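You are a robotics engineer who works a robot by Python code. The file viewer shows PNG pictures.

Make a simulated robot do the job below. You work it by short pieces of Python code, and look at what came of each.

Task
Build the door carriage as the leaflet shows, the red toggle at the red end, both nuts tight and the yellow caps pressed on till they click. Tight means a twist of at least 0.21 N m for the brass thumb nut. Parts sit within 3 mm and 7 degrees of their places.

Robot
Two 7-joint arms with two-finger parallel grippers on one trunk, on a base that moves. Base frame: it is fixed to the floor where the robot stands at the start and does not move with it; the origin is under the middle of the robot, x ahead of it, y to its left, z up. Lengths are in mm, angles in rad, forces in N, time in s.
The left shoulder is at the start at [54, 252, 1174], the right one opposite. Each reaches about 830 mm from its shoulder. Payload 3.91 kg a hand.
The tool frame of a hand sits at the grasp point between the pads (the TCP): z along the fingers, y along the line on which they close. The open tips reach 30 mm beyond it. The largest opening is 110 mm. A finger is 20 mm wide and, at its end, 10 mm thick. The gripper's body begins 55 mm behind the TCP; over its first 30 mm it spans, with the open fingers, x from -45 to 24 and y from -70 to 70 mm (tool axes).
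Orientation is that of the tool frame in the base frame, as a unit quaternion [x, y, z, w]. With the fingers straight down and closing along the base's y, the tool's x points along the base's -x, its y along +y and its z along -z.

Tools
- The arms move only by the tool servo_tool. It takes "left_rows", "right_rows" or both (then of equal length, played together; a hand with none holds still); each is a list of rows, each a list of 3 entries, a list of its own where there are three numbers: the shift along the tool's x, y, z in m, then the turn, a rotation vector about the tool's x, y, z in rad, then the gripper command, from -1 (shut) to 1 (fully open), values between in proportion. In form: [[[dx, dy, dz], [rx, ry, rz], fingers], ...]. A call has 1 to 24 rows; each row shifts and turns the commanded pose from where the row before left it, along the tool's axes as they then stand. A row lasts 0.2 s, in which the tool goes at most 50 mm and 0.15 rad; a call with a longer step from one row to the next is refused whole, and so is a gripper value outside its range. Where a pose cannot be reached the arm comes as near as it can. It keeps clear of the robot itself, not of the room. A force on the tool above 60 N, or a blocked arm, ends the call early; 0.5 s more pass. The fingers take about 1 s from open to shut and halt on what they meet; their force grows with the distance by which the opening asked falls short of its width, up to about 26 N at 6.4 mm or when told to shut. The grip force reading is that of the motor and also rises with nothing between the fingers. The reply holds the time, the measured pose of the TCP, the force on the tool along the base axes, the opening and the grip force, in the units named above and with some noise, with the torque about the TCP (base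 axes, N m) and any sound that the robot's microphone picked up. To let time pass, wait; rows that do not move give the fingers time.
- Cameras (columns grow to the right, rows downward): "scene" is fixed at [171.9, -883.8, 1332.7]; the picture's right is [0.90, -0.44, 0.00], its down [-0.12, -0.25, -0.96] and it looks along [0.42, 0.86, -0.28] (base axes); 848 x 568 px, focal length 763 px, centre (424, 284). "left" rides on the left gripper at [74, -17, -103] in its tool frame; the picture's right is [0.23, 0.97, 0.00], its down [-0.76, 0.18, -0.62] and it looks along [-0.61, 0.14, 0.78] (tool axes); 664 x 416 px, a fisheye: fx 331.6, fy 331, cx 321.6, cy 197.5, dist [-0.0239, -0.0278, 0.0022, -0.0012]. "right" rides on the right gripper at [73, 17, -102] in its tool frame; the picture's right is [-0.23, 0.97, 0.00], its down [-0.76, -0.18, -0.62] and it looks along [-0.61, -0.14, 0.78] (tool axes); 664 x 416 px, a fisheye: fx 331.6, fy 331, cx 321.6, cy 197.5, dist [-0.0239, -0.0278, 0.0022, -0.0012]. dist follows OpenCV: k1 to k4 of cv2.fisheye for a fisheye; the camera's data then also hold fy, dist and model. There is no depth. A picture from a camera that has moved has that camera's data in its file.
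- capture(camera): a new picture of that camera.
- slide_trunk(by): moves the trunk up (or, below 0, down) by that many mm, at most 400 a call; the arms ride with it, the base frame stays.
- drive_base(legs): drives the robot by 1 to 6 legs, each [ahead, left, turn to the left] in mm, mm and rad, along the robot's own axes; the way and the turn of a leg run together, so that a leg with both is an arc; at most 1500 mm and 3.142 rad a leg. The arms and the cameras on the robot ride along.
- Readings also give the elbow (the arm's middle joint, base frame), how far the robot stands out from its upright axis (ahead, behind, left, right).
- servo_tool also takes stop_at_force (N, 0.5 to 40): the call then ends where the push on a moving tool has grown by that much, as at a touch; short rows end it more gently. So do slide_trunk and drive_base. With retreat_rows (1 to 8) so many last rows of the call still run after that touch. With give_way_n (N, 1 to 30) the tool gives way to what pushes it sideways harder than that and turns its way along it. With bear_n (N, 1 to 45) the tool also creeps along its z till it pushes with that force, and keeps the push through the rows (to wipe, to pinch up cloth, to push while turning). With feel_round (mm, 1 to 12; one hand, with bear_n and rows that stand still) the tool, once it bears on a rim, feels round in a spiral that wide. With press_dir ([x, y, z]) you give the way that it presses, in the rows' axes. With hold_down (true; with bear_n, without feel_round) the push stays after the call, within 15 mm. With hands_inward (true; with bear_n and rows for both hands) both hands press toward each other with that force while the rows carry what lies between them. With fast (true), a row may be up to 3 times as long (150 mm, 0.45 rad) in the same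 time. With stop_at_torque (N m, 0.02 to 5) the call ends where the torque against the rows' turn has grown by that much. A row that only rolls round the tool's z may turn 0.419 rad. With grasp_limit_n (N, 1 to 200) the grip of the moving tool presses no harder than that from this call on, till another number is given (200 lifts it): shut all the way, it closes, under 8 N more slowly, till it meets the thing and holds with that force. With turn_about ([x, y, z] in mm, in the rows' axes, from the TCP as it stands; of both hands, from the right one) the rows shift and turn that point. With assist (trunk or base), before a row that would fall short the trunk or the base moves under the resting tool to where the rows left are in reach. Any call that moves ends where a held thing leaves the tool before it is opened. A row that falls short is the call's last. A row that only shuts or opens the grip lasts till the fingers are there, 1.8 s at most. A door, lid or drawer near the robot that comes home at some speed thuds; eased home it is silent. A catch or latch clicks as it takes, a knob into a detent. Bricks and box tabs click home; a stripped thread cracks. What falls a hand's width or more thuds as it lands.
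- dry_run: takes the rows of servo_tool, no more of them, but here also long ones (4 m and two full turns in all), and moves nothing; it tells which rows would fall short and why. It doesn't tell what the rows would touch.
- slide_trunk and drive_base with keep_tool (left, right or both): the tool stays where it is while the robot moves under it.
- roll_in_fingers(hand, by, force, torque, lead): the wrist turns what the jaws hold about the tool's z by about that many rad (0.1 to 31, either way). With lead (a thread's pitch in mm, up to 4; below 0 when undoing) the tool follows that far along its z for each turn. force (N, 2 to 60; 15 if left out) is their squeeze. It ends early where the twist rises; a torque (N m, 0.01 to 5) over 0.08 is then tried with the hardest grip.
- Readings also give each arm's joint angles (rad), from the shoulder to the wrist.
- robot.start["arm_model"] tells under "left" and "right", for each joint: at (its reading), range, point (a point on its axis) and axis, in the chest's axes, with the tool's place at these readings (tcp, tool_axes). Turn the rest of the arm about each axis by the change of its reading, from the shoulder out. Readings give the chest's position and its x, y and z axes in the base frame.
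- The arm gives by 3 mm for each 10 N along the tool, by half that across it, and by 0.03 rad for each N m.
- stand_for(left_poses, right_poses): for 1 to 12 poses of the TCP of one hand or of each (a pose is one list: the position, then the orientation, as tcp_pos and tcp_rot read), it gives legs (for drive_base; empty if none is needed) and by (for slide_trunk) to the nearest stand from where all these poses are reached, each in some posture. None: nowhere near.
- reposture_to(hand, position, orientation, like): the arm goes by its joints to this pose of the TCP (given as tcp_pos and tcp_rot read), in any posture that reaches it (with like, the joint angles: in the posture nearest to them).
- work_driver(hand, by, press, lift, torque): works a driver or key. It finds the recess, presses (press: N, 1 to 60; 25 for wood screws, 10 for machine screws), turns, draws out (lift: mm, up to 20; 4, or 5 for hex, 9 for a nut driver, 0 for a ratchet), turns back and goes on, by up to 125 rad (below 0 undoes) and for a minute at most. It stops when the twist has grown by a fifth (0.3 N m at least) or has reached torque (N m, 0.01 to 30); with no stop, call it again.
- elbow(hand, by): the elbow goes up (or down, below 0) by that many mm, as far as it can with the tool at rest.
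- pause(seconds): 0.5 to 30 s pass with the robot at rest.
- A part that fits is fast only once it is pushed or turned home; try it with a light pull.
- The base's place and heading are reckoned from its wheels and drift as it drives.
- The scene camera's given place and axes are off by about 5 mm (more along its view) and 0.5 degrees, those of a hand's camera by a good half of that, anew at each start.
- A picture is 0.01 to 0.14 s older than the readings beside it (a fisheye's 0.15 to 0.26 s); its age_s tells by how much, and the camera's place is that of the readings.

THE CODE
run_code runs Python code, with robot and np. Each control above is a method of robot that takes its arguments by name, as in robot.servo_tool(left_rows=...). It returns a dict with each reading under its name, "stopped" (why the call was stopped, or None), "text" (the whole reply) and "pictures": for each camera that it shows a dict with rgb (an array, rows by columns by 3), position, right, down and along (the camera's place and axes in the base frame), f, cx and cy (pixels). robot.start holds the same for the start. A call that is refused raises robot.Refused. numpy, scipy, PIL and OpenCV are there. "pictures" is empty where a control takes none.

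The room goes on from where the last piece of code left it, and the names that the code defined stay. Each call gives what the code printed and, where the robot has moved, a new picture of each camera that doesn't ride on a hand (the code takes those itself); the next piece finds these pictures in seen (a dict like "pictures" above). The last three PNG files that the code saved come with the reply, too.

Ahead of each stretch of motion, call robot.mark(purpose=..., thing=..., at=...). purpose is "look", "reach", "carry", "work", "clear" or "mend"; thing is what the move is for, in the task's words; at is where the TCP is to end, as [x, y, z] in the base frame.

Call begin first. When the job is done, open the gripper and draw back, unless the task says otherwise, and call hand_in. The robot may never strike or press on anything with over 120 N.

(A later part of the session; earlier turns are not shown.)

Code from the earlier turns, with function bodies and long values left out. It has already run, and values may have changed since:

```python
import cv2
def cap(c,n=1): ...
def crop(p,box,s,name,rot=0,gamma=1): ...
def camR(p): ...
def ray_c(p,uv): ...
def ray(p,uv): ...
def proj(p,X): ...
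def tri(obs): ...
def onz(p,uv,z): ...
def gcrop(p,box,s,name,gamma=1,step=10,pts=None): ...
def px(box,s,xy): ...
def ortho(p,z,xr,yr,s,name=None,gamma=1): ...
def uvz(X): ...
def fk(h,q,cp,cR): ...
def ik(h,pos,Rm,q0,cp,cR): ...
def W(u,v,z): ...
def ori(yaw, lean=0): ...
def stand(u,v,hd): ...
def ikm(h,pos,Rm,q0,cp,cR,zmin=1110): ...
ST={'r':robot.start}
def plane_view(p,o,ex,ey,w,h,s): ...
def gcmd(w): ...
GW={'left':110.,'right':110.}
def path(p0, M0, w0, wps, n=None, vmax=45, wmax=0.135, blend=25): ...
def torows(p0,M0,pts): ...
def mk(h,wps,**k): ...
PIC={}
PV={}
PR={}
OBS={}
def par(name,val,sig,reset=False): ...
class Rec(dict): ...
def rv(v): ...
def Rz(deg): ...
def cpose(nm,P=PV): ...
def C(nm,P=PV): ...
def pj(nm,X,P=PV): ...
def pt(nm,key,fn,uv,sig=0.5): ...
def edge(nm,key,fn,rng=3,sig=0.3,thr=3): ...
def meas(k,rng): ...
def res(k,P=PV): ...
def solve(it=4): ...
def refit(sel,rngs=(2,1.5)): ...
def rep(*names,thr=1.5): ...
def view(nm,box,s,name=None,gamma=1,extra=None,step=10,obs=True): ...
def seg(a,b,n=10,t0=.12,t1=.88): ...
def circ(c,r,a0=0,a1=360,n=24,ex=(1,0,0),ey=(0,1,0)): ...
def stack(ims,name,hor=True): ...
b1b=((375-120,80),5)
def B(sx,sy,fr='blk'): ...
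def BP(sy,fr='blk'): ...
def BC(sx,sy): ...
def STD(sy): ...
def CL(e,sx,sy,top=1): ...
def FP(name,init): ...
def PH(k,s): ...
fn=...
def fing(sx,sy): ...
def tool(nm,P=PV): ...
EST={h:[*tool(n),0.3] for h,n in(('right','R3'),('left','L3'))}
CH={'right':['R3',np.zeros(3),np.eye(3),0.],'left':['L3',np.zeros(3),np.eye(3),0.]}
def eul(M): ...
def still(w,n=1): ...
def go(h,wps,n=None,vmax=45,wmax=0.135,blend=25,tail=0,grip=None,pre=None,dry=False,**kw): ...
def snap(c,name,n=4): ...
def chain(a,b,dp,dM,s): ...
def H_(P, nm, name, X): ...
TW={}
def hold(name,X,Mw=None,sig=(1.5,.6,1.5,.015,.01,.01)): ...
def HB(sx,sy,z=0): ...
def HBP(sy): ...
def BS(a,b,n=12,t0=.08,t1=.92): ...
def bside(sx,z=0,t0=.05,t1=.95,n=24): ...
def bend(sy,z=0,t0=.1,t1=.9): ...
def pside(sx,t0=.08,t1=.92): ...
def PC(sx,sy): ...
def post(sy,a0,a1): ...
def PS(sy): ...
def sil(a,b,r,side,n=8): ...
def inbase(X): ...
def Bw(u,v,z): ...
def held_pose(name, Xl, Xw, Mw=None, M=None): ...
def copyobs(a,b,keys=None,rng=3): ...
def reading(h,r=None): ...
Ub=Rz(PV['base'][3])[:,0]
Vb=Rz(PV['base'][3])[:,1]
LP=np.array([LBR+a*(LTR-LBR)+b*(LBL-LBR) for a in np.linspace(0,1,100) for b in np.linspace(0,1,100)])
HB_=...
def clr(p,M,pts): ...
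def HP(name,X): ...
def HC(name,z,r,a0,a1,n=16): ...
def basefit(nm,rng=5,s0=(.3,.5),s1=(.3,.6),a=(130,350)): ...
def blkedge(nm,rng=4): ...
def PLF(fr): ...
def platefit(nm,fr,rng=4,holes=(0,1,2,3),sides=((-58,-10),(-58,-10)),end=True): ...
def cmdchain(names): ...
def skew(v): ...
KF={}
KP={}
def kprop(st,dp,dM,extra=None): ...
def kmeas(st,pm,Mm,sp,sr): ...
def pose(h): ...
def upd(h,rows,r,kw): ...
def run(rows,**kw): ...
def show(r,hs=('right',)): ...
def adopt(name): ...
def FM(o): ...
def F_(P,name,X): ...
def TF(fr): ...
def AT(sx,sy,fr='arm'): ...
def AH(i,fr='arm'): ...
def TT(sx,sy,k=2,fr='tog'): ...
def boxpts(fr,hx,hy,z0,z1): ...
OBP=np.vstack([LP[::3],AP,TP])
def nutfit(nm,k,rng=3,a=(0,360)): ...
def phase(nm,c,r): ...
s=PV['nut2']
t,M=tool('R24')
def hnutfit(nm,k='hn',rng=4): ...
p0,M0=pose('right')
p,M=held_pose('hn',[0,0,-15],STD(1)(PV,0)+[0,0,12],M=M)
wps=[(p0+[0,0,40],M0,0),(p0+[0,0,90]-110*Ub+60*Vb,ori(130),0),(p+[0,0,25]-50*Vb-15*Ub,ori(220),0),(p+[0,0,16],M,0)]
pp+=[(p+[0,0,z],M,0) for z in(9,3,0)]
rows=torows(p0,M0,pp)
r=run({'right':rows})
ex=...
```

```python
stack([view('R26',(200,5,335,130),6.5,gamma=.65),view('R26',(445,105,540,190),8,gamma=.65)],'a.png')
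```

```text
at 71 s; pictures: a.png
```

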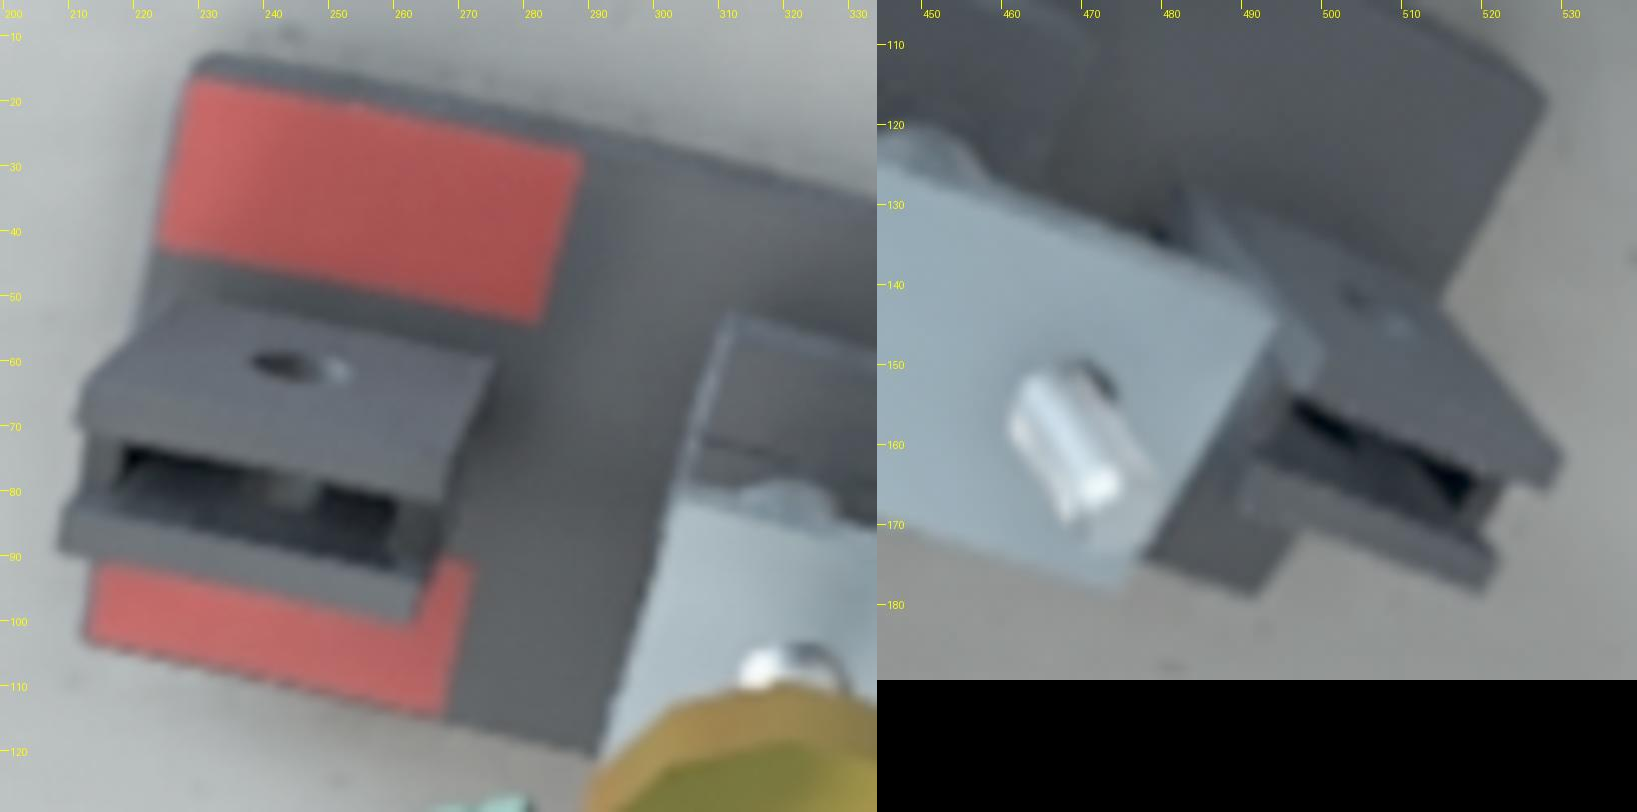

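```python
par('clE',[4,17,13,27,4.5],[1,3,1.5,4,.7]) # slot half width, hole height, inner half length, end wall top, hole r
def CS(e,sx,sy): return lambda P,nm:F_(P,'base',[sx*P['clE'][0],e*P['clD'][1]+sy*P['clD'][2],P['clD'][3]])
def CHo(e,sx): return lambda P,nm:F_(P,'base',[sx*P['clD'][0],e*P['clD'][1],P['clE'][1]])
def CW(e,sx,sy): return lambda P,nm:F_(P,'base',[sx*P['clE'][0],e*P['clD'][1]+sy*P['clE'][2],P['clE'][3]])
def PL2(sx,sy): return lambda P,nm:F_(P,'pl2',[sx*P['plD'][0],sy*P['plD'][1],0])
def pts_(nm,box,L,sig=.6):
    for f,a in L: pt(nm,'m%d_%d'%a,f,px(*box,a),sig)
pts_('R26',((200,5),6.5),[(BC(1,1),(187,73)),(BC(-1,1),(79,640)),(CL(1,1,1),(83,382)),(CL(1,1,-1),(453,459)),(CL(1,-1,1),(55,549)),(CL(1,-1,-1),(412,627)),(CS(1,1,1),(72,424)),(CS(1,1,-1),(443,503)),(CS(1,-1,1),(63,510)),(CS(1,-1,-1),(424,587)),(CL(1,1,-1,0),(498,359)),(CHo(1,1),(298,367)),(CW(1,1,1),(124,444)),(CW(1,1,-1),(397,500)),(PL2(1,1),(675,498))])
pts_('R26',((445-877/8,105),8),[(BC(1,-1),(1549,103)),(BC(-1,-1),(1254,599)),(CL(-1,1,-1),(1567,457)),(CL(-1,-1,-1),(1483,597)),(CS(-1,1,-1),(1547,495)),(CS(-1,-1,-1),(1502,562)),(CL(-1,-1,1),(1232,505)),(CL(-1,1,1),(1323,350)),(CHo(-1,1),(1377,312)),(PL2(1,-1),(1282,320)),(PL2(-1,-1),(1120,592)),(STD(-1),(1112,512))])
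pts_('L3',((110,90),5),[(CHo(1,-1),(707,329)),(CHo(-1,-1),(218,511)),(CL(1,1,1),(806,417)),(CL(1,1,-1),(682,449)),(CL(-1,-1,-1),(179,560)),(CL(1,-1,1,0),(783,237))])
pts_('S0',((210,275),9),[(CHo(1,-1),(272,344)),(CHo(-1,-1),(901,622))]); pts_('R1',b1b,[(CHo(-1,-1),(748,336)),(CHo(1,-1),(1368,298))],.8)
pts_('L26',((180,175),6),[(PL2(-1,1),(226,66)),(PL2(1,1),(334,133)),(STD(1),(211,188))]); copyobs('L3','L26',['s-b','e+b','e-'])
solve(3); edge('R26','s+b',bside(1,1),2); hnutfit('R26',rng=2)
refit(lambda k:k[0] in('R26','L26')); adopt('R26'); rep('m_right','hn','base','baseD','clD','clE','pl2','d_R26',thr=1.7)
print(inbase(H_(PV,'R26','hn',[0,0,-15])))
```

```text
est [ 439.49  248.39 1048.71] [-134.31    0.     -0.04] actual-cmd (uvz) [0.22 0.38 0.84]
m_right [69.1851, 16.493, -100.2438, -0.0038, -0.0045, -0.0019] +- [0.356, 0.214, 0.508, 0.001, 0.002, 0.001]
hn [-1.4, -0.15, 22.85, 0.0, 0.0, 0.0] +- [0.37, 0.13, 0.59, 0.0, 0.0, 0.0]
base [451.26, 200.61, 934.52, 16.34] +- [0.22, 0.29, 0.56, 0.07]
baseD [33.56, 119.69, 48.01, 62.58] +- [0.08, 0.2, 0.11, 0.32]
clD [8.56, 97.8, 17.22, 33.31] +- [0.12, 0.21, 0.11, 0.27]
clE [4.08, 17.67, 12.75, 34.21, 4.5] +- [0.17, 0.41, 0.3, 0.92, 0.7]
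pl2 [451.92, 200.1, 982.43, 16.45] +- [0.31, 0.37, 0.65, 0.2]
d_R26 [-0.0329, 0.4169, 1.7023, -0.0004, -0.0006, -0.0001] +- [0.384, 0.444, 0.413, 0.002, 0.002, 0.001]
bad: [(('R2', 't2'), 1.8), (('R26', 'm187_73'), 2.5), (('L3', 'm218_511'), 1.9)]
[ 0.85 48.64 76.34]
at 71 s; pictures: none, as the robot has not moved
```

```python
del OBS[('R26','m187_73')]
p0,M0=pose('right'); p,M=held_pose('hn',[0,0,-15],STD(1)(PV,0)+.1*Ub,M=M0)
pts=[(p+[0,0,z],M,0) for z in(10,6,3,1,-1,-3,-5,-7)]
r=run({'right':torows(p0,M0,pts)},stop_at_force=4)
def track(a,b,keys=None,h=7,s=9):
    # follow point observations of picture a into picture b by template matching
    A=PIC[a]['rgb'].astype(np.float32); B_=PIC[b]['rgb'].astype(np.float32); n=0
    for k in list(OBS):
        o=OBS[k]
        if k[0]!=a or o.get('edge') or(keys is not None and k[1] not in keys): continue
        X=o['fn'](PV,a); X2=o['fn'](PV,b); Ma=cpose(a)[1]; E=np.array([[0,0,0],Ma[:,0],Ma[:,1]])
        ua=pj(a,X+E); ub=pj(b,X2+E); Aff=(ua[1:]-ua[0]).T@np.linalg.inv((ub[1:]-ub[0]).T)
        g=np.stack(np.meshgrid(np.arange(-h,h+1),np.arange(-h,h+1)),-1); q=(o['uv'][0]+g@Aff.T).astype(np.float32)
        T_=cv2.remap(A,q[...,0],q[...,1],cv2.INTER_CUBIC)
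        g=np.stack(np.meshgrid(np.arange(-h-s,h+s+1),np.arange(-h-s,h+s+1)),-1); q=(ub[0]+g).astype(np.float32)
        c=cv2.matchTemplate(cv2.remap(B_,q[...,0],q[...,1],cv2.INTER_CUBIC),T_,cv2.TM_CCOEFF_NORMED); j,i=np.unravel_index(c.argmax(),c.shape)
        if c.max()<.9 or min(i,j)==0 or max(i,j)==2*s: continue
        d=np.array([i-s+.5*(c[j,i-1]-c[j,i+1])/(c[j,i-1]-2*c[j,i]+c[j,i+1]),j-s+.5*(c[j-1,i]-c[j+1,i])/(c[j-1,i]-2*c[j,i]+c[j+1,i])])
        pt(b,k[1],o['fn'],ub[0]+d,o['sig']*1.3); n+=1
    print('tracked',n)
snap('right','R27'); snap('left','L27'); TW['L27']='R27'; track('R26','R27'); solve(3); adopt('R27')
print(inbase(H_(PV,'R27','hn',[0,0,-15])))
ex=[circ(STD(s)(PV,0),3.2,n=8) for s in(1,-1)]+[H_(PV,'R27','hn',circ([0,0,z],rr)) for z,rr in((0,14.7),(-10,14.7))]
stack([view('L27',(180,175,260,235),6,gamma=.7,extra=ex),view('R27',(200,20,420,200),3,gamma=.7,extra=ex)],'a.png')
```

```text
t 73.0 [] [88.6, 30.2, 1183.6] [58.1, 17.0, 0.392]
  right [439.1, 246.7, 1025.6] [-134.32    0.05   -0.13] F [-0.3, 0.0, -0.7] M [0.0, -0.01, 0.01] w 28.9 g 25.9 q [1.97, 0.04, -1.45, 1.53, 1.57, -1.69, -2.06]
   reading-cmd (uvz) [ 0.4 -0.7 -1.4] [ 1.  2. -2.]
tracked 22
est [ 439.25  247.41 1028.09] [-134.31    0.1    -0.02] actual-cmd (uvz) [ 0.03 -0.04  0.02]
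[ 0.29 47.75 55.85]
at 73 s; pictures: scene, a.png
```

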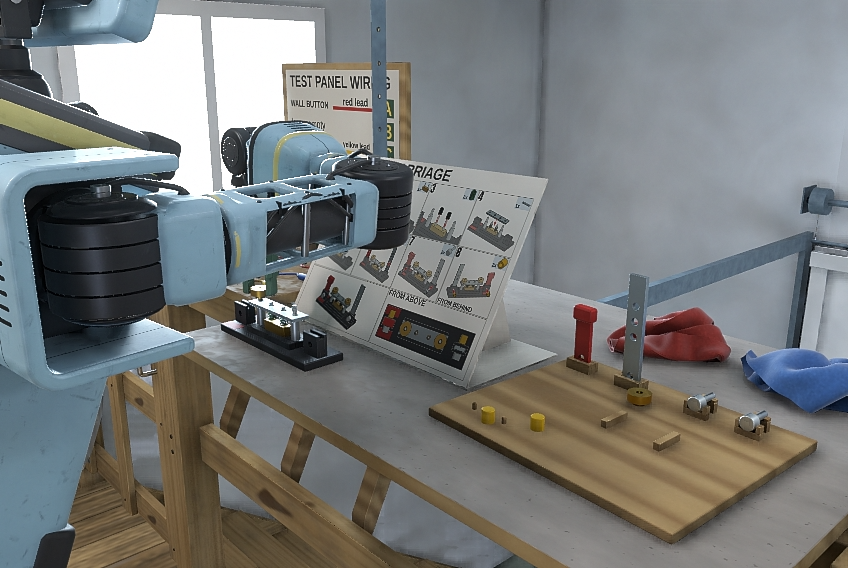

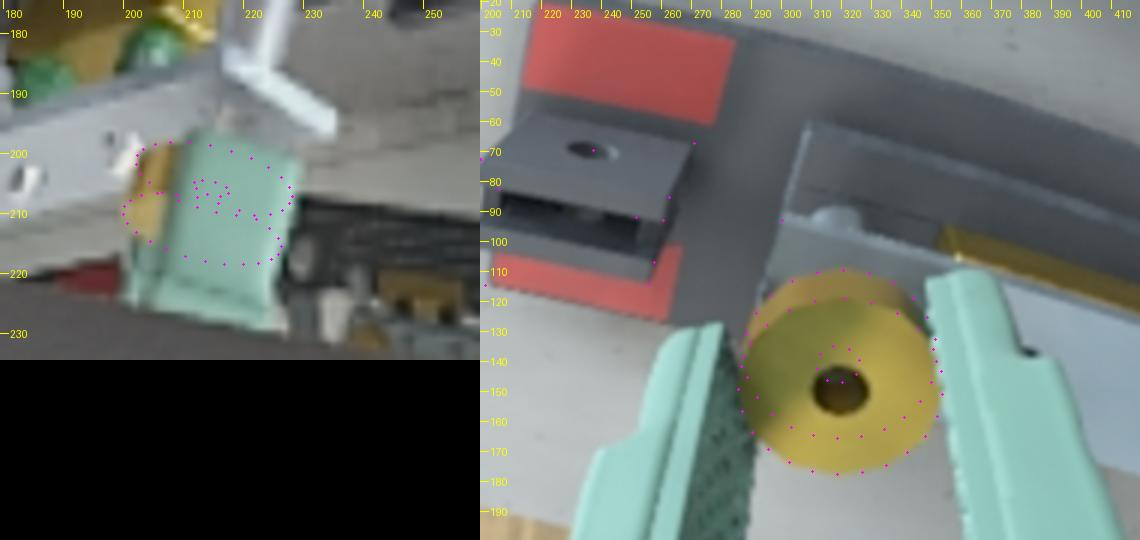

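```python
robot.mark(purpose='work',thing='brass thumb nut',at=(pose('right')[0]-[0,0,7]).tolist())
rows=still(0,3)+[[[0,0,0],[0,0,0.38],-1]]*11
ta=[float(PV['hn'][0]),float(PV['hn'][1]),0.]
def reset_kf(h,s=.8):
    pm,Mm=reading(h); KF[h]=[pm,Mm,np.diag([s*s]*3+[.003**2]*3)]; KP[h]=([pm,Mm,np.diag([9.]*3+[.01**2]*3)],.4); EST[h]=[pm,Mm,.5]; CH[h][0]=None
z0=reading('right')[0]
try:
    r=robot.servo_tool(right_rows=rows,bear_n=4,turn_about=ta,stop_at_torque=0.25); show(r); reset_kf('right'); print(reading('right')[0]-z0)
    snap('right','R28'); snap('left','L28'); TW['L28']='R28'
    ex=[circ(STD(s)(PV,0),3.2,n=8) for s in(1,-1)]+[H_(PV,'R28','hn',circ([0,0,z],rr)) for z,rr in((0,14.7),(-10,14.7))]+[CL(1,sx,sy)(PV,0) for sx in(1,-1) for sy in(1,-1)]+[BC(sx,1)(PV,0) for sx in(1,-1)]
    stack([view('L28',(180,175,260,235),6,gamma=.7,extra=ex),view('R28',(100,0,540,250),3,gamma=.7,extra=ex)],'a.png')
except robot.Refused as e: print('refused',e)
```

```text
t 76.8 [] [88.2, 30.1, 1183.6] [58.1, 17.0, 0.392]
  right [436.0, 245.8, 1023.9] [-13.71  -0.22  -0.14] F [-3.2, 0.4, 1.3] M [-0.02, 0.07, 0.01] w 28.0 g 26.1 q [1.82, 0.01, -1.29, 1.53, 1.41, -1.84, 2.12]
[-3.033 -0.126 -1.809]
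at 77 s; pictures: scene, a.png
```

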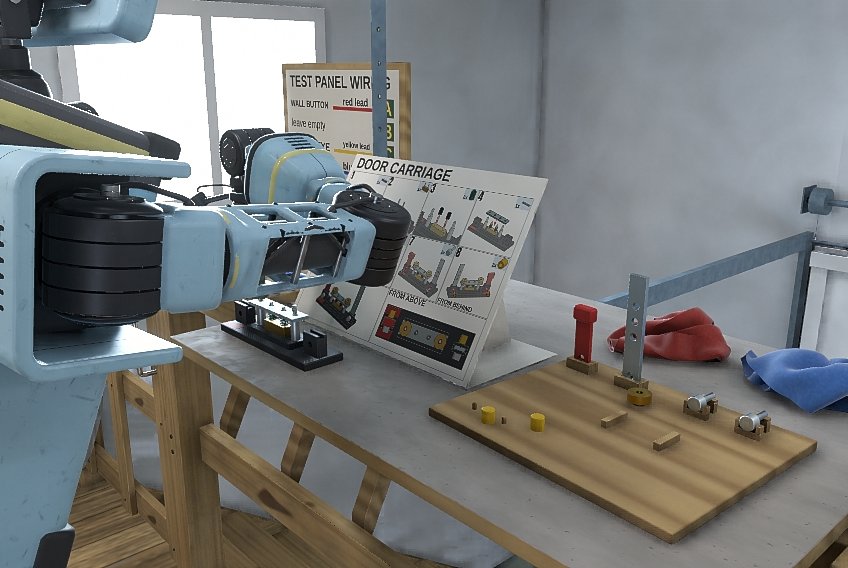

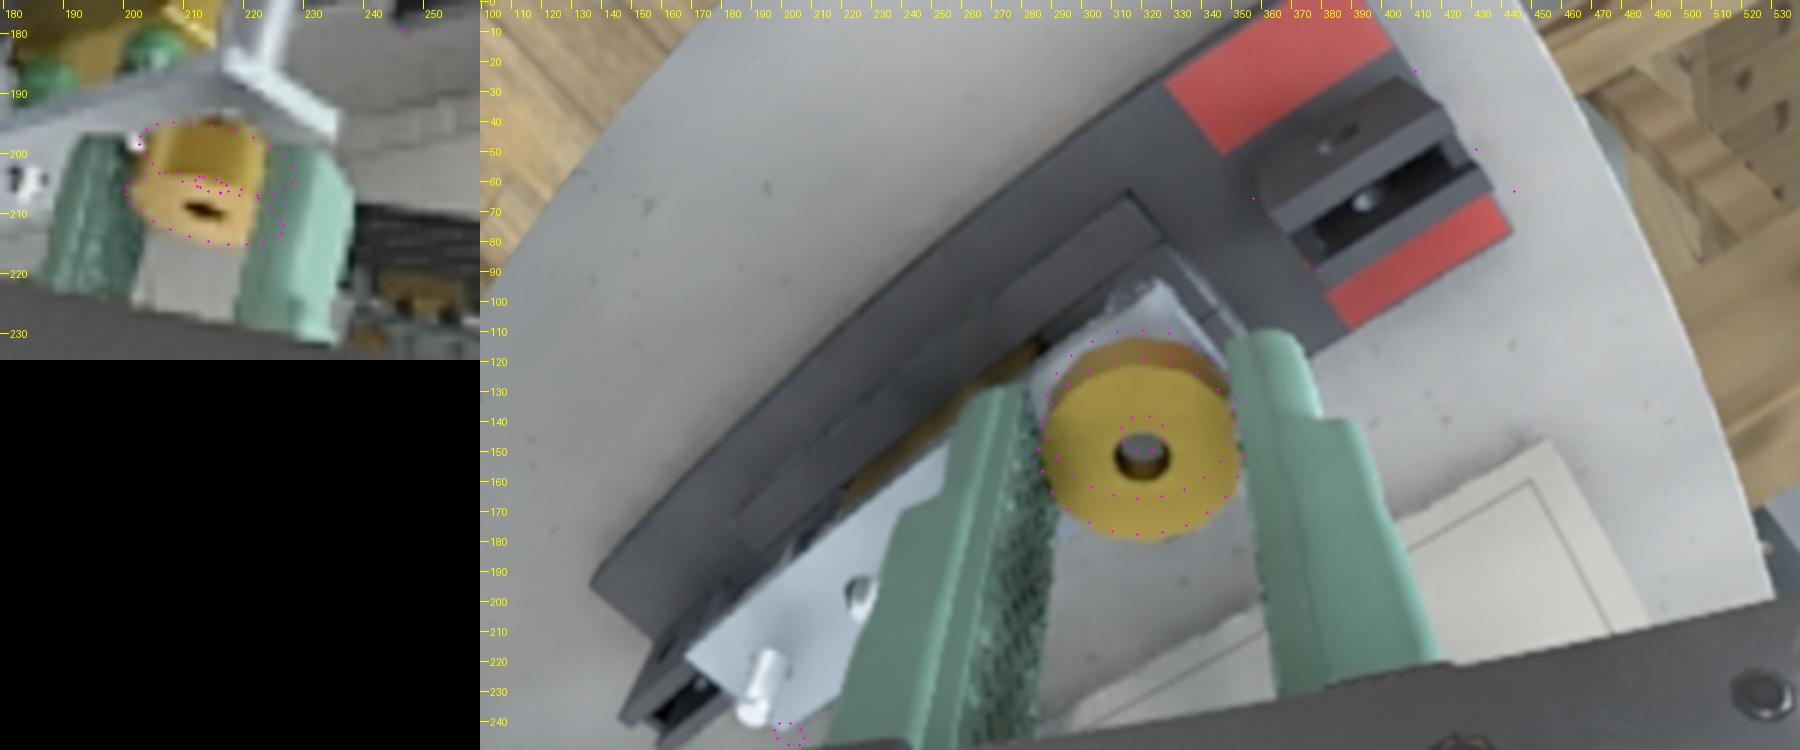

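```python
def wait(s=.5,hs=('right',)): r=robot.pause(seconds=s); show(r,hs); return r
r=wait(); print(r['right_elbow']); reset_kf('right')
for k in('d_R28','d_L28'): PV.pop(k); PR.pop(k)
OBS.pop((None,'chL28'),None); CH['left'][0]='L27'
snap('right','R28'); snap('left','L28')
ex=[circ(STD(s)(PV,0),3.2,n=8) for s in(1,-1)]+[CL(1,sx,sy)(PV,0) for sx in(1,-1) for sy in(1,-1)]+[BC(sx,sy)(PV,0) for sx in(1,-1) for sy in(1,-1)]+[CHo(e,-1)(PV,0) for e in(1,-1)]
stack([view('R28',(280,10,460,190),5,gamma=.65,extra=ex),view('R28',(125,180,235,270),5,gamma=.65,extra=ex),view('L28',(195,185,240,225),8)],'a.png')
```

```text
t 77.3 [] [87.1, 29.5, 1184.1] [58.1, 17.0, 0.392]
  right [436.1, 245.9, 1023.9] [-13.8   -0.22  -0.21] F [-3.5, -0.5, 2.2] M [-0.03, 0.07, 0.07] w 28.0 g 26.5 q [1.82, 0.01, -1.29, 1.53, 1.41, -1.84, 2.12]
[493.3, -44.9, 1136.6]
at 77 s; pictures: scene, a.png
```

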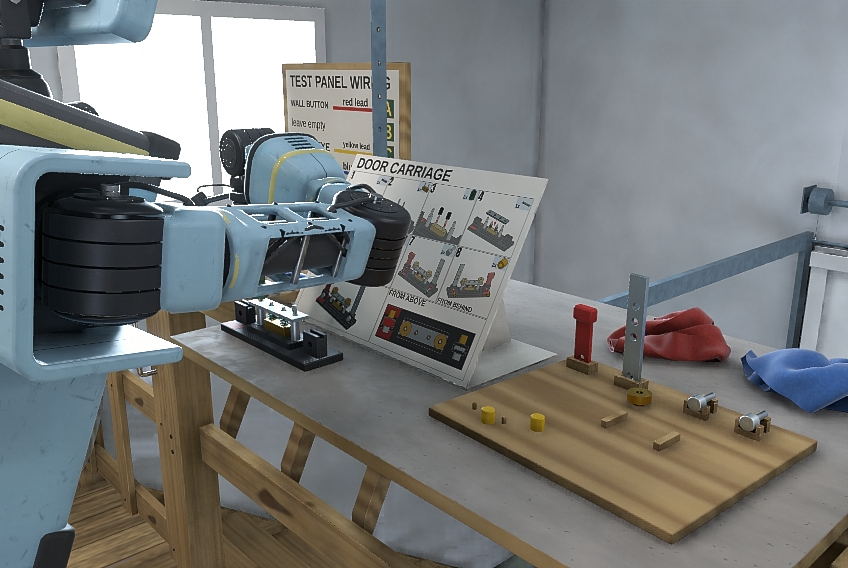

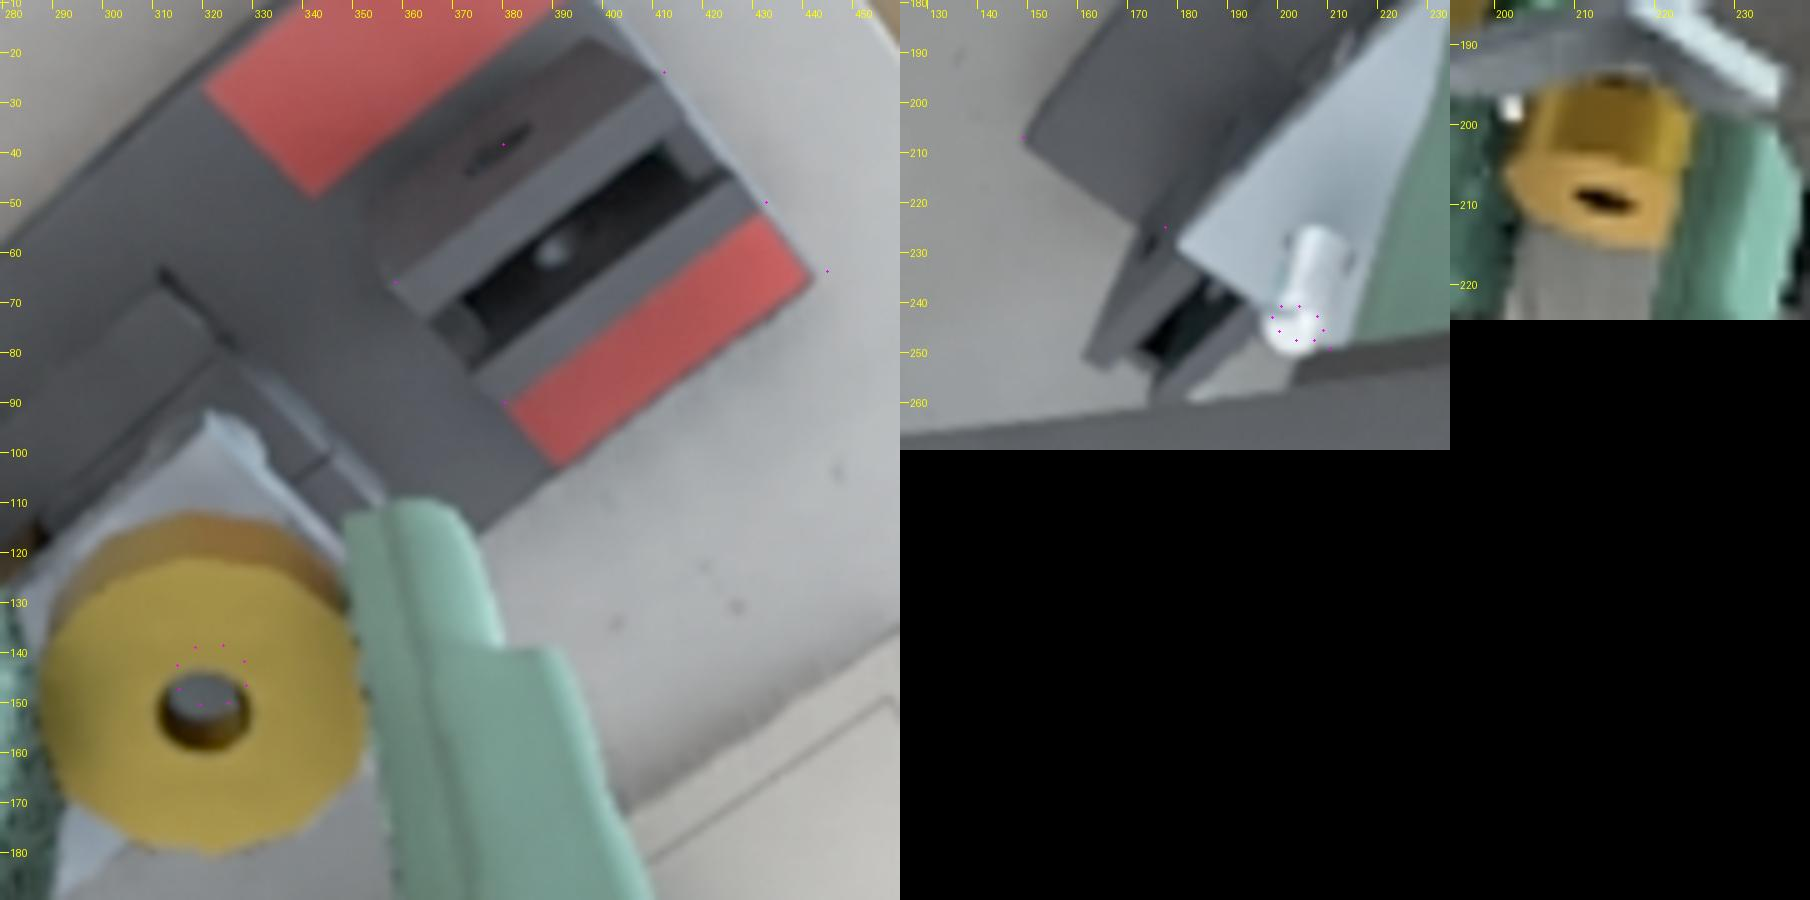

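```python
pts_('R28',((280,10),5),[(BC(1,1),(818,281)),(CL(1,-1,1),(659,76)),(CL(1,1,1),(761,206)),(CL(1,-1,-1),(389,287)),(CL(1,1,-1),(500,407)),(CS(1,-1,1),(686,111)),(CS(1,1,1),(734,172)),(CS(1,1,-1),(469,374)),(CS(1,-1,-1),(421,321)),(CHo(1,-1),(498,150)),(CL(1,-1,1,0),(590,36)),(CW(1,-1,1),(664,140)),(CW(1,1,1),(707,188)),(CW(1,-1,-1),(458,299))])
pts_('R28',((125-180,180),5),[(BC(-1,-1),(1020,141)),(CL(-1,-1,-1),(1080,359)),(STD(-1),(1293,334)),(PL2(-1,-1),(1175,243))])
for k in[('R26','m124_444'),('R26','m397_500')]: OBS.pop(k)
par('nz1',68,5)
NT=lambda P,nm:F_(P,'base',[0,P['baseD'][2],P['nz1'][0]])
pt('R28','nt',NT,px((280,10),5,(205,713)),.5); pt('L28','nt',NT,px((195-1450/8,185),8,(1604,201)),.4); copyobs('L3','L28',['s-b','e+b','e-'])
solve(4); adopt('R28'); rep('m_right','nz1','clD','clE','base','d_R28',thr=1.8)
t,M=tool('R28'); print(M.T@(NT(PV,0)-t),inbase(t),inbase(H_(PV,'R27','hn',[0,0,0])))
```

```text
est [ 435.8   247.1  1024.53] [-13.76  -0.3   -0.07] actual-cmd (uvz) [ 0.    0.01 -0.01]
m_right [69.2099, 16.3975, -100.3275, -0.0045, -0.0043, -0.0019] +- [0.33, 0.204, 0.494, 0.001, 0.002, 0.001]
nz1 [67.54] +- [0.45]
clD [8.48, 97.8, 17.21, 33.31] +- [0.08, 0.19, 0.08, 0.24]
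clE [3.94, 17.47, 12.95, 34.83, 4.5] +- [0.1, 0.37, 0.18, 0.58, 0.7]
base [451.28, 200.49, 934.51, 16.34] +- [0.2, 0.24, 0.53, 0.06]
d_R28 [-0.0313, 0.588, -0.5781, 0.0026, 0.0008, 0.0006] +- [0.353, 0.345, 0.392, 0.002, 0.003, 0.002]
bad: [(('R2', 't2'), 1.8), (('R26', 'm1112_512'), 1.8), (('L3', 'm218_511'), 2.0), (('R27', 'm124_444'), 1.9), (('R27', 'm675_498'), 2.9), (('R28', 'm707_188'), 2.9)]
[-2.163 -0.034 22.468] [-1.74 49.08 90.02] [ 0.3  47.83 70.92]
at 77 s; pictures: none, as the robot has not moved
```

```python
for k in[('R27','m124_444'),('R27','m675_498'),('R28','m707_188'),('R27','m397_500')]: OBS.pop(k,None)
p0,M0=pose('right'); F0=np.array(ST['r']['right_force']); KF['right'][0]=p0-F0*[.15,.15,.3]; p0,M0=pose('right')
pc=Bw(0,48,67.5+23.5); y0=eul(M0)[0]; n=9
pts=[(p0,M0,37),(pc,ori(y0+5),37)]+[(pc,ori(y0+5+175*(i+1)/n),37) for i in range(n)]
rows=torows(p0,M0,pts)
for w in rows[2:]: w[0]=[0,0,0]; w[1][0]=w[1][1]=0
r=run({'right':rows})
r=robot.roll_in_fingers(hand='right',by=12.6,force=15,torque=0.28,lead=2.5); show(r); reset_kf('right'); GW['right']=r['right_width']
wait(); snap('right','R29'); snap('left','L29')
stack([view('R29',(100,0,540,250),2.5,gamma=.65),view('L29',(195,175,250,225),8)],'a.png')
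```

```text
t 80.2 [] [87.4, 29.6, 1184.4] [58.1, 17.0, 0.392]
  right [438.5, 247.0, 1023.8] [166.55  -0.61   0.13] F [-0.7, -1.2, -0.7] M [-0.03, -0.05, 0.01] w 36.6 g 0.0 q [1.95, 0.04, -1.44, 1.53, 1.54, -1.71, -1.02]
   reading-cmd (uvz) [ 0.2 -0.1 -1.2] [ -5. -10.   5.]
t 106.6 ['fingers rolled: 12.601', 'strokes: 5'] [87.1, 30.4, 1184.8] [58.1, 17.0, 0.392]
  right [436.7, 246.9, 1020.6] [-15.5    0.32  -0.68] F [-0.7, 0.9, 0.0] M [0.02, 0.0, -0.01] w 44.3 g 0.0 q [1.67, -0.05, -1.12, 1.52, 1.22, -2.01, 2.09]
t 107.1 [] [87.1, 30.3, 1184.8] [58.1, 17.0, 0.392]
  right [436.7, 246.9, 1020.6] [-15.5    0.31  -0.62] F [0.0, -0.6, -0.6] M [0.0, -0.04, 0.04] w 44.3 g 0.0 q [1.67, -0.05, -1.12, 1.52, 1.22, -2.01, 2.09]
at 107 s; pictures: scene, a.png
```

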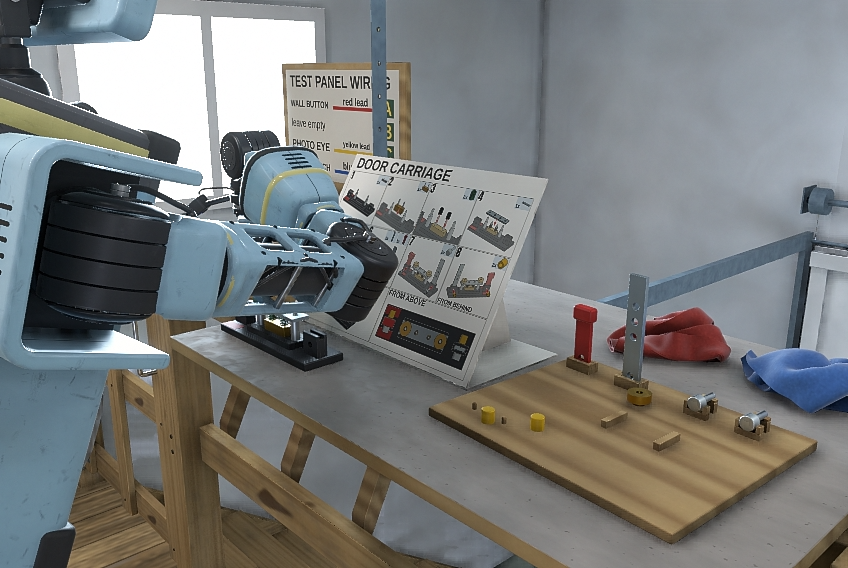

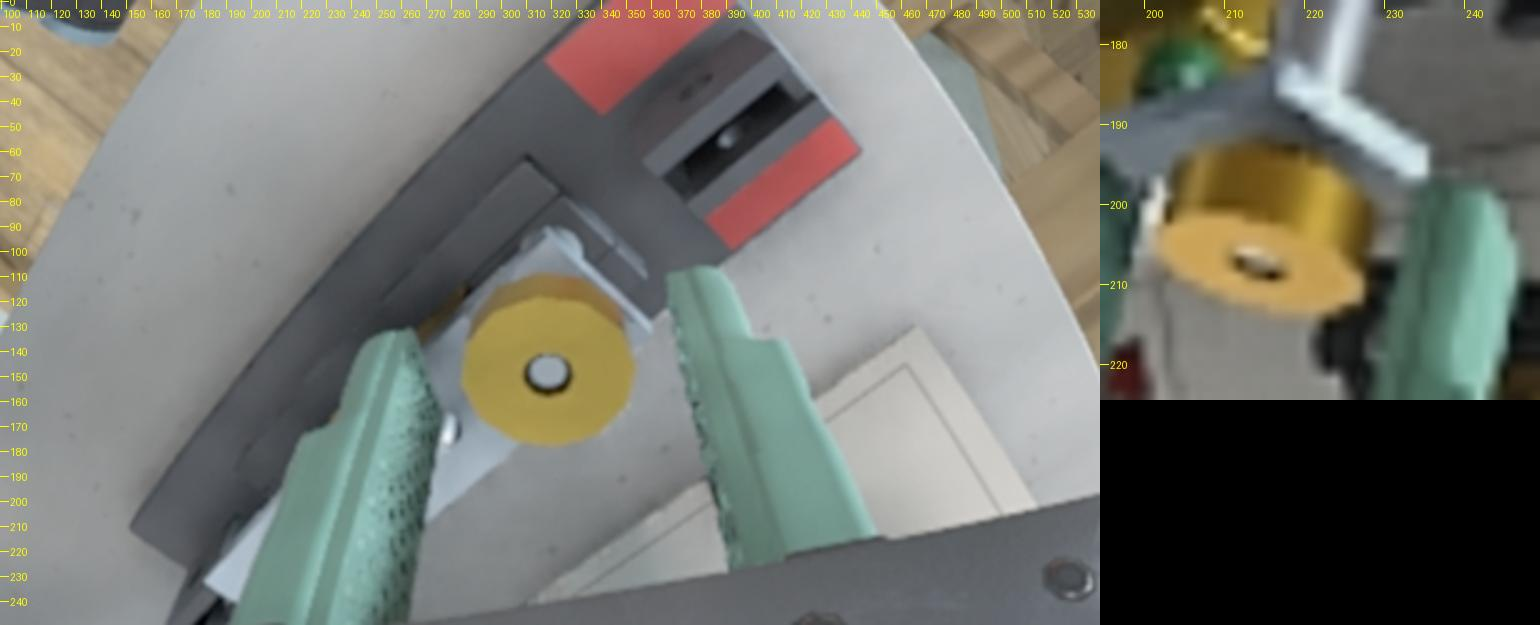

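```python
par('nz1b',65,5)
NTb=lambda P,nm:F_(P,'base',[0,P['baseD'][2],P['nz1b'][0]])
track('R28','R29',[k[1] for k in OBS if k[0]=='R28' and k[1]!='nt'])
pt('R29','nt',NTb,px((100,0),2.5,(548,374)),.7); pt('L29','nt',NTb,px((195-1100/8,175),8,(1258,264)),.4); copyobs('L3','L29',['s-b','e+b','e-'])
solve(3); edge('R29','no',lambda P,nm:circ(NTb(P,nm),P['nutD'][0],n=48),2,.4); solve(2); adopt('R29'); rep('nz1','nz1b','d_R29',thr=2)
t,M=tool('R29'); print(M.T@(NTb(PV,0)-t),inbase(t),ST['r']['right_elbow'],inbase(ST['r']['right_elbow']))
```

```text
tracked 15
est [ 437.51  247.16 1020.84] [-15.48   0.3   -0.59] actual-cmd (uvz) [ 0.01 -0.01 -0.  ]
nz1 [67.5] +- [0.44]
nz1b [64.97] +- [0.39]
d_R29 [0.5597, -0.327, -0.2588, 0.0007, 0.0001, 0.0004] +- [0.327, 0.318, 0.408, 0.002, 0.003, 0.002]
bad: []
[-0.291 -0.309 21.415] [-0.06 48.64 86.37] [483.4, -33.2, 1092.1] [ -34.92 -233.3   157.64]
at 107 s; pictures: none, as the robot has not moved
```

```python
r=robot.elbow(hand='right',by=100); show(r); print(r['right_elbow'])
def windback(pc,y1,w=38,n=8):
    p0,M0=pose('right'); y0=eul(M0)[0]
    pts=[(pc,ori(y0+6),w)]+[(pc,ori(y0+6+(y1-y0-6)*(i+1)/n),w) for i in range(n)]
    rows=torows(p0,M0,pts)
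    for x in rows[1:]: x[0]=[0,0,0]; x[1][0]=x[1][1]=0
    return rows
r=run({'right':windback(Bw(0,48,65+23.7),166)})
r=robot.roll_in_fingers(hand='right',by=19,force=15,torque=0.28,lead=1.25); show(r); reset_kf('right'); GW['right']=r['right_width']; print(r['right_elbow'])
snap('right','R30'); snap('left','L30')
stack([view('R30',(100,0,540,250),2.5,gamma=.65),view('L30',(195,175,250,225),8)],'a.png')
```

```text
t 108.2 [] [87.1, 30.3, 1184.5] [58.1, 17.0, 0.392]
  right [436.6, 246.8, 1020.7] [-15.6    0.36  -0.63] F [1.0, 0.1, -0.1] M [-0.01, 0.02, -0.01] w 44.3 g 0.0 q [1.99, 0.04, -1.49, 1.52, 1.59, -1.66, 2.15]
[501.4, -53.1, 1184.4]
t 110.5 [] [87.8, 29.7, 1183.0] [58.1, 17.0, 0.392]
  right [438.7, 246.4, 1023.3] [166.34   0.11  -0.18] F [0.3, 1.3, -0.1] M [0.0, 0.0, -0.03] w 38.1 g 0.0 q [1.97, 0.05, -1.47, 1.54, 1.57, -1.67, -1.02]
   reading-cmd (uvz) [ 0.5 -0.6 -0.8] [4. 1. 6.]
t 141.1 ['fingers rolled: 9.285', 'strokes: 6', 'stopped: the twist at the wrist rose to the torque asked for'] [87.7, 29.6, 1183.0] [58.1, 17.0, 0.392]
  right [437.8, 247.1, 1021.4] [52.82  0.07 -0.18] F [0.5, 0.3, 0.4] M [-0.01, -0.02, -0.01] w 43.9 g 0.1 q [1.7, -0.03, -1.16, 1.54, 1.26, -1.97, 0.92]
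[487.7, -36.8, 1101.0]
at 141 s; pictures: scene, a.png
```

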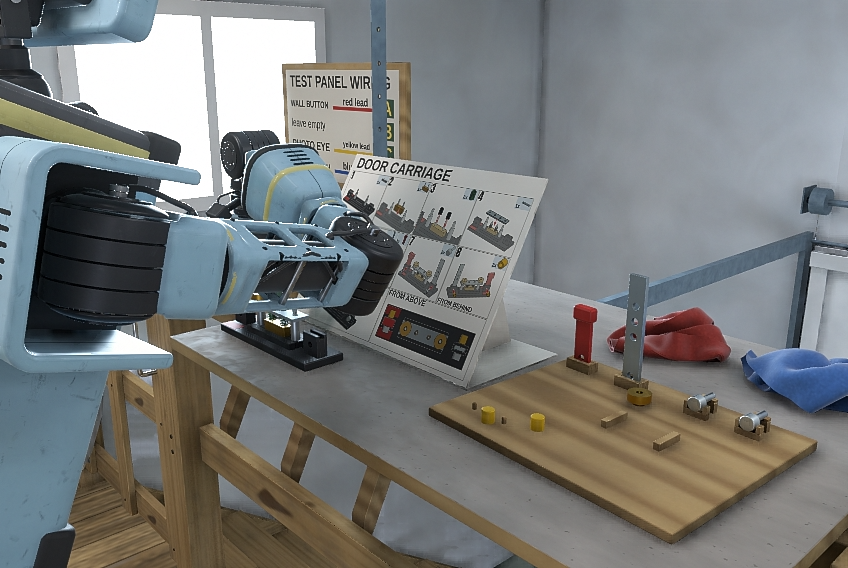

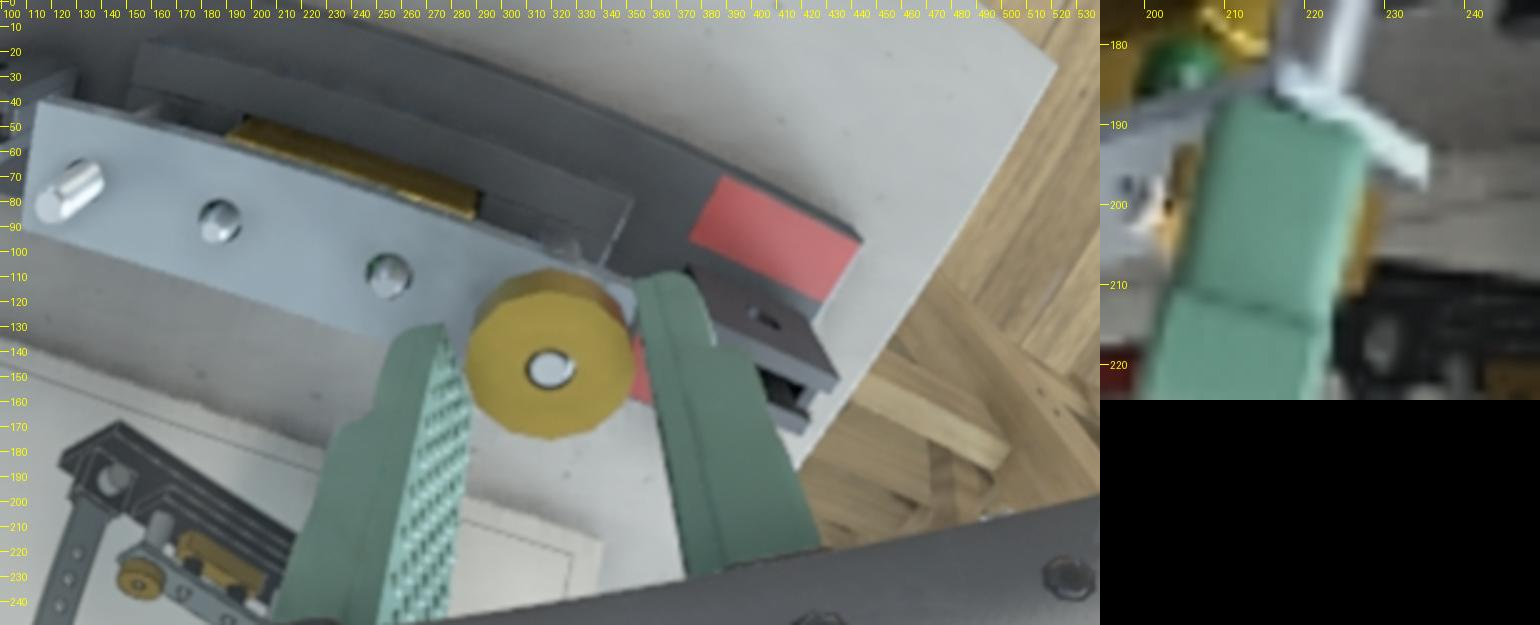

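```python
HB_['body2']=([-45,-66,-93],[26,66,-85]); HB_['flange']=([-24,-24,-135],[24,24,-93])
def clr(p,M,pts):
    q=(pts-p)@M; o={k:round(float(np.linalg.norm(np.maximum(0,np.maximum(np.array(a)-q,q-np.array(b))),axis=1).min()),1) for k,(a,b) in HB_.items()}
    o['flange']=round(float(np.hypot(np.maximum(np.hypot(q[:,0],q[:,1])-33,0),np.maximum(abs(q[:,2]+114)-21,0)).min()),1); return o
def slowend(pp,p,M,w,fr=(.45,.8,1)):
    a=pp[-1][0]; return pp+[(a+(p-a)*f,M,w) for f in fr]
AP=boxpts('arm',3,12.3,0,PV['armD'][2]); TP=boxpts('tog',8,16,0,PV['togD'][2]); OBP=np.vstack([LP[::3],AP,TP])
p0,M0=pose('right'); s=PV['nut1']
for yw in(200,205,212.5): print(yw,clr(s+[0,0,23.5],ori(yw),AP))
for yw in(206,212):
    pa=np.r_[s[:2],1000]-12*Ub-8*Vb
    wps=[(p0+[0,0,40],ori(65),44),(np.r_[s[:2],1055]-150*Ub+30*Vb,ori(190),44),(pa,ori(yw),44)]
    pp=path(p0,M0,44,wps,wmax=.148,vmax=48); print(len(pp),[min(clr(a,b,OBP).values()) for a,b,_ in pp])
    rows=torows(p0,M0,pp)+still(44); print(robot.dry_run(right_rows=rows)['text'])
```

```text
200 {'body': 9.9, 'body2': 7.9, 'cam': 25.0, 'wrist': 24.5, 'flange': 6.6}
205 {'body': 11.6, 'body2': 9.6, 'cam': 21.7, 'wrist': 24.5, 'flange': 6.6}
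212.5 {'body': 13.5, 'body2': 11.5, 'cam': 17.7, 'wrist': 24.5, 'flange': 6.6}
21 [88.5, 98.0, 98.2, 95.5, 94.5, 94.9, 96.7, 91.8, 87.6, 84.7, 83.2, 83.1, 84.3, 86.7, 95.7, 103.3, 92.6, 56.0, 26.1, 15.7, 17.7]
right hand would fall short: row 21 (row 21: joint 7 at its end (1 is at the shoulder); short by 15.0 mm and 0.035 rad; another posture of the arm reaches the last pose; with assist the robot looks for a place from which the rows are in reach)
21 [88.5, 98.0, 98.2, 95.5, 94.5, 94.9, 96.7, 91.8, 87.6, 84.7, 83.2, 83.1, 84.3, 86.7, 95.7, 103.3, 92.6, 56.0, 25.7, 11.4, 11.8]
right hand would fall short: row 20, 21 (row 20: joint 7 at its end (1 is at the shoulder); short by 19.0 mm and 0.052 rad; another posture of the arm reaches the last pose; with assist the robot looks for a place from which the rows are in reach)
at 141 s; pictures: scene
```

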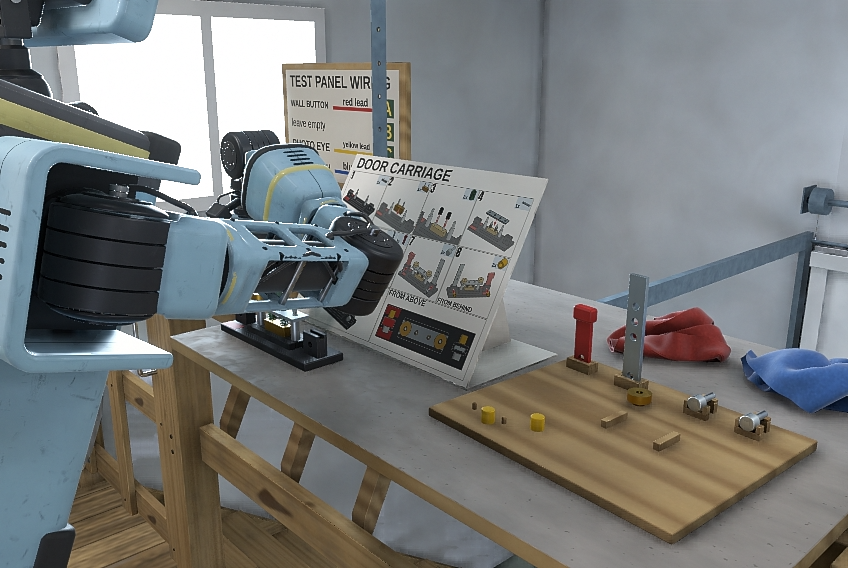

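```python
for yw in(194,197,200,202):
    pa=np.r_[s[:2],1000]-12*Ub-8*Vb
    wps=[(p0+[0,0,40],ori(65),44),(np.r_[s[:2],1055]-150*Ub+30*Vb,ori(185),44),(pa,ori(yw),44)]
    pp=path(p0,M0,44,wps,wmax=.148,vmax=48)+[(s+[0,0,23.5],ori(yw),40)]*2
    print(yw,robot.dry_run(right_rows=torows(p0,M0,pp))['text'],clr(s+[0,0,23.5],ori(yw),AP))
r=ST['r']; cp=np.array(r['chest position']); cR=np.array(r['chest axes']).T
print(ik('right',s+[0,0,23.5],ori(195),np.array([1.85,1.0,-1.39,1.2,1.5,-1.6,-2.8]),cp,cR))
```

```text
194 every row is in reach {'body': 7.6, 'body2': 5.6, 'cam': 29.3, 'wrist': 24.5, 'flange': 6.6}
197 every row is in reach {'body': 8.8, 'body2': 6.8, 'cam': 27.1, 'wrist': 24.5, 'flange': 6.6}
200 every row is in reach {'body': 9.9, 'body2': 7.9, 'cam': 25.0, 'wrist': 24.5, 'flange': 6.6}
202 right hand would fall short: row 22 (row 22: joint 7 at its end (1 is at the shoulder); short by 8.0 mm and 0.0 rad; another posture of the arm reaches the last pose; with assist the robot looks for a place from which the rows are in reach) {'body': 10.6, 'body2': 8.6, 'cam': 23.6, 'wrist': 24.5, 'flange': 6.6}
(array([ 1.704,  0.93 , -1.119,  1.07 ,  1.317, -1.702, -2.921]), np.float64(0.0024384576551767703))
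at 141 s; pictures: scene
```

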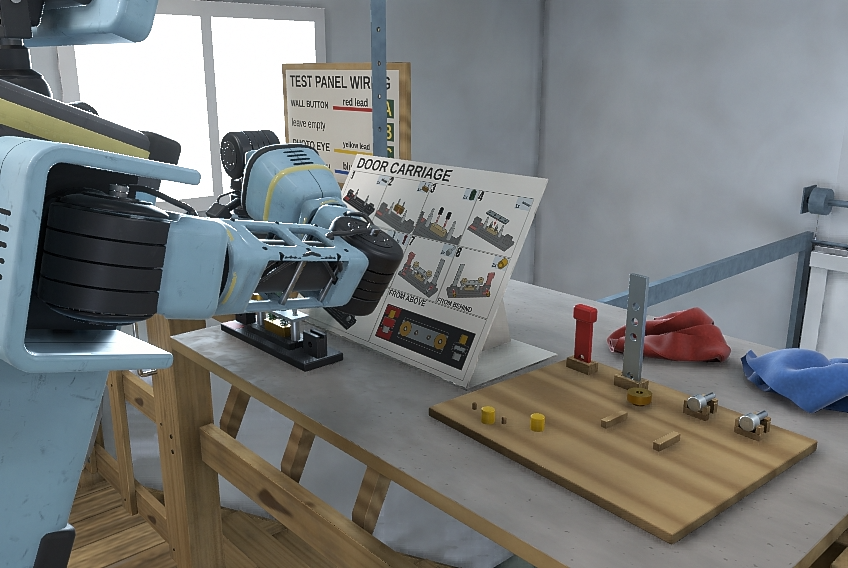

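```python
yw=196; pa=np.r_[s[:2],995]-12*Ub-4*Vb
wps=[(p0+[0,0,40],ori(65),44),(np.r_[s[:2],1055]-150*Ub+10*Vb,ori(185),44),(pa-10*Ub+[0,0,4],ori(yw),44)]
pp=slowend(path(p0,M0,44,wps,wmax=.148,vmax=48),pa,ori(yw),44,(.7,1)); print([min(clr(a,b,OBP).values()) for a,b,_ in pp])
robot.mark(purpose='reach',thing='second brass thumb nut',at=(s+[0,0,23.5]).tolist())
r=run({'right':torows(p0,M0,pp)+still(44)})
snap('right','R31'); snap('left','L31'); snap('scene','S31',2)
stack([view('R31',(0,0,480,270),2.5,extra=[circ(s,14.7),AP[::7]]),view('L31',(195,175,250,225),6),view('S31',(560,200,800,430),2)],'a.png')
```

```text
[88.3, 97.6, 98.4, 95.6, 94.2, 94.2, 95.5, 92.8, 88.1, 84.7, 82.6, 81.8, 82.2, 86.4, 99.6, 105.0, 98.8, 67.5, 35.9, 23.5, 21.9, 21.4, 18.4]
t 146.2 [] [87.2, 29.4, 1185.0] [58.1, 17.0, 0.392]
  right [773.3, -233.7, 996.6] [-163.67   -0.06    0.14] F [1.4, -0.1, 0.0] M [-0.01, 0.0, 0.02] w 43.9 g 0.0 q [1.85, 0.99, -1.34, 1.13, 1.45, -1.67, -2.91]
   reading-cmd (uvz) [1.8 0.2 2.9] [-2. -2.  6.]
at 146 s; pictures: scene
```

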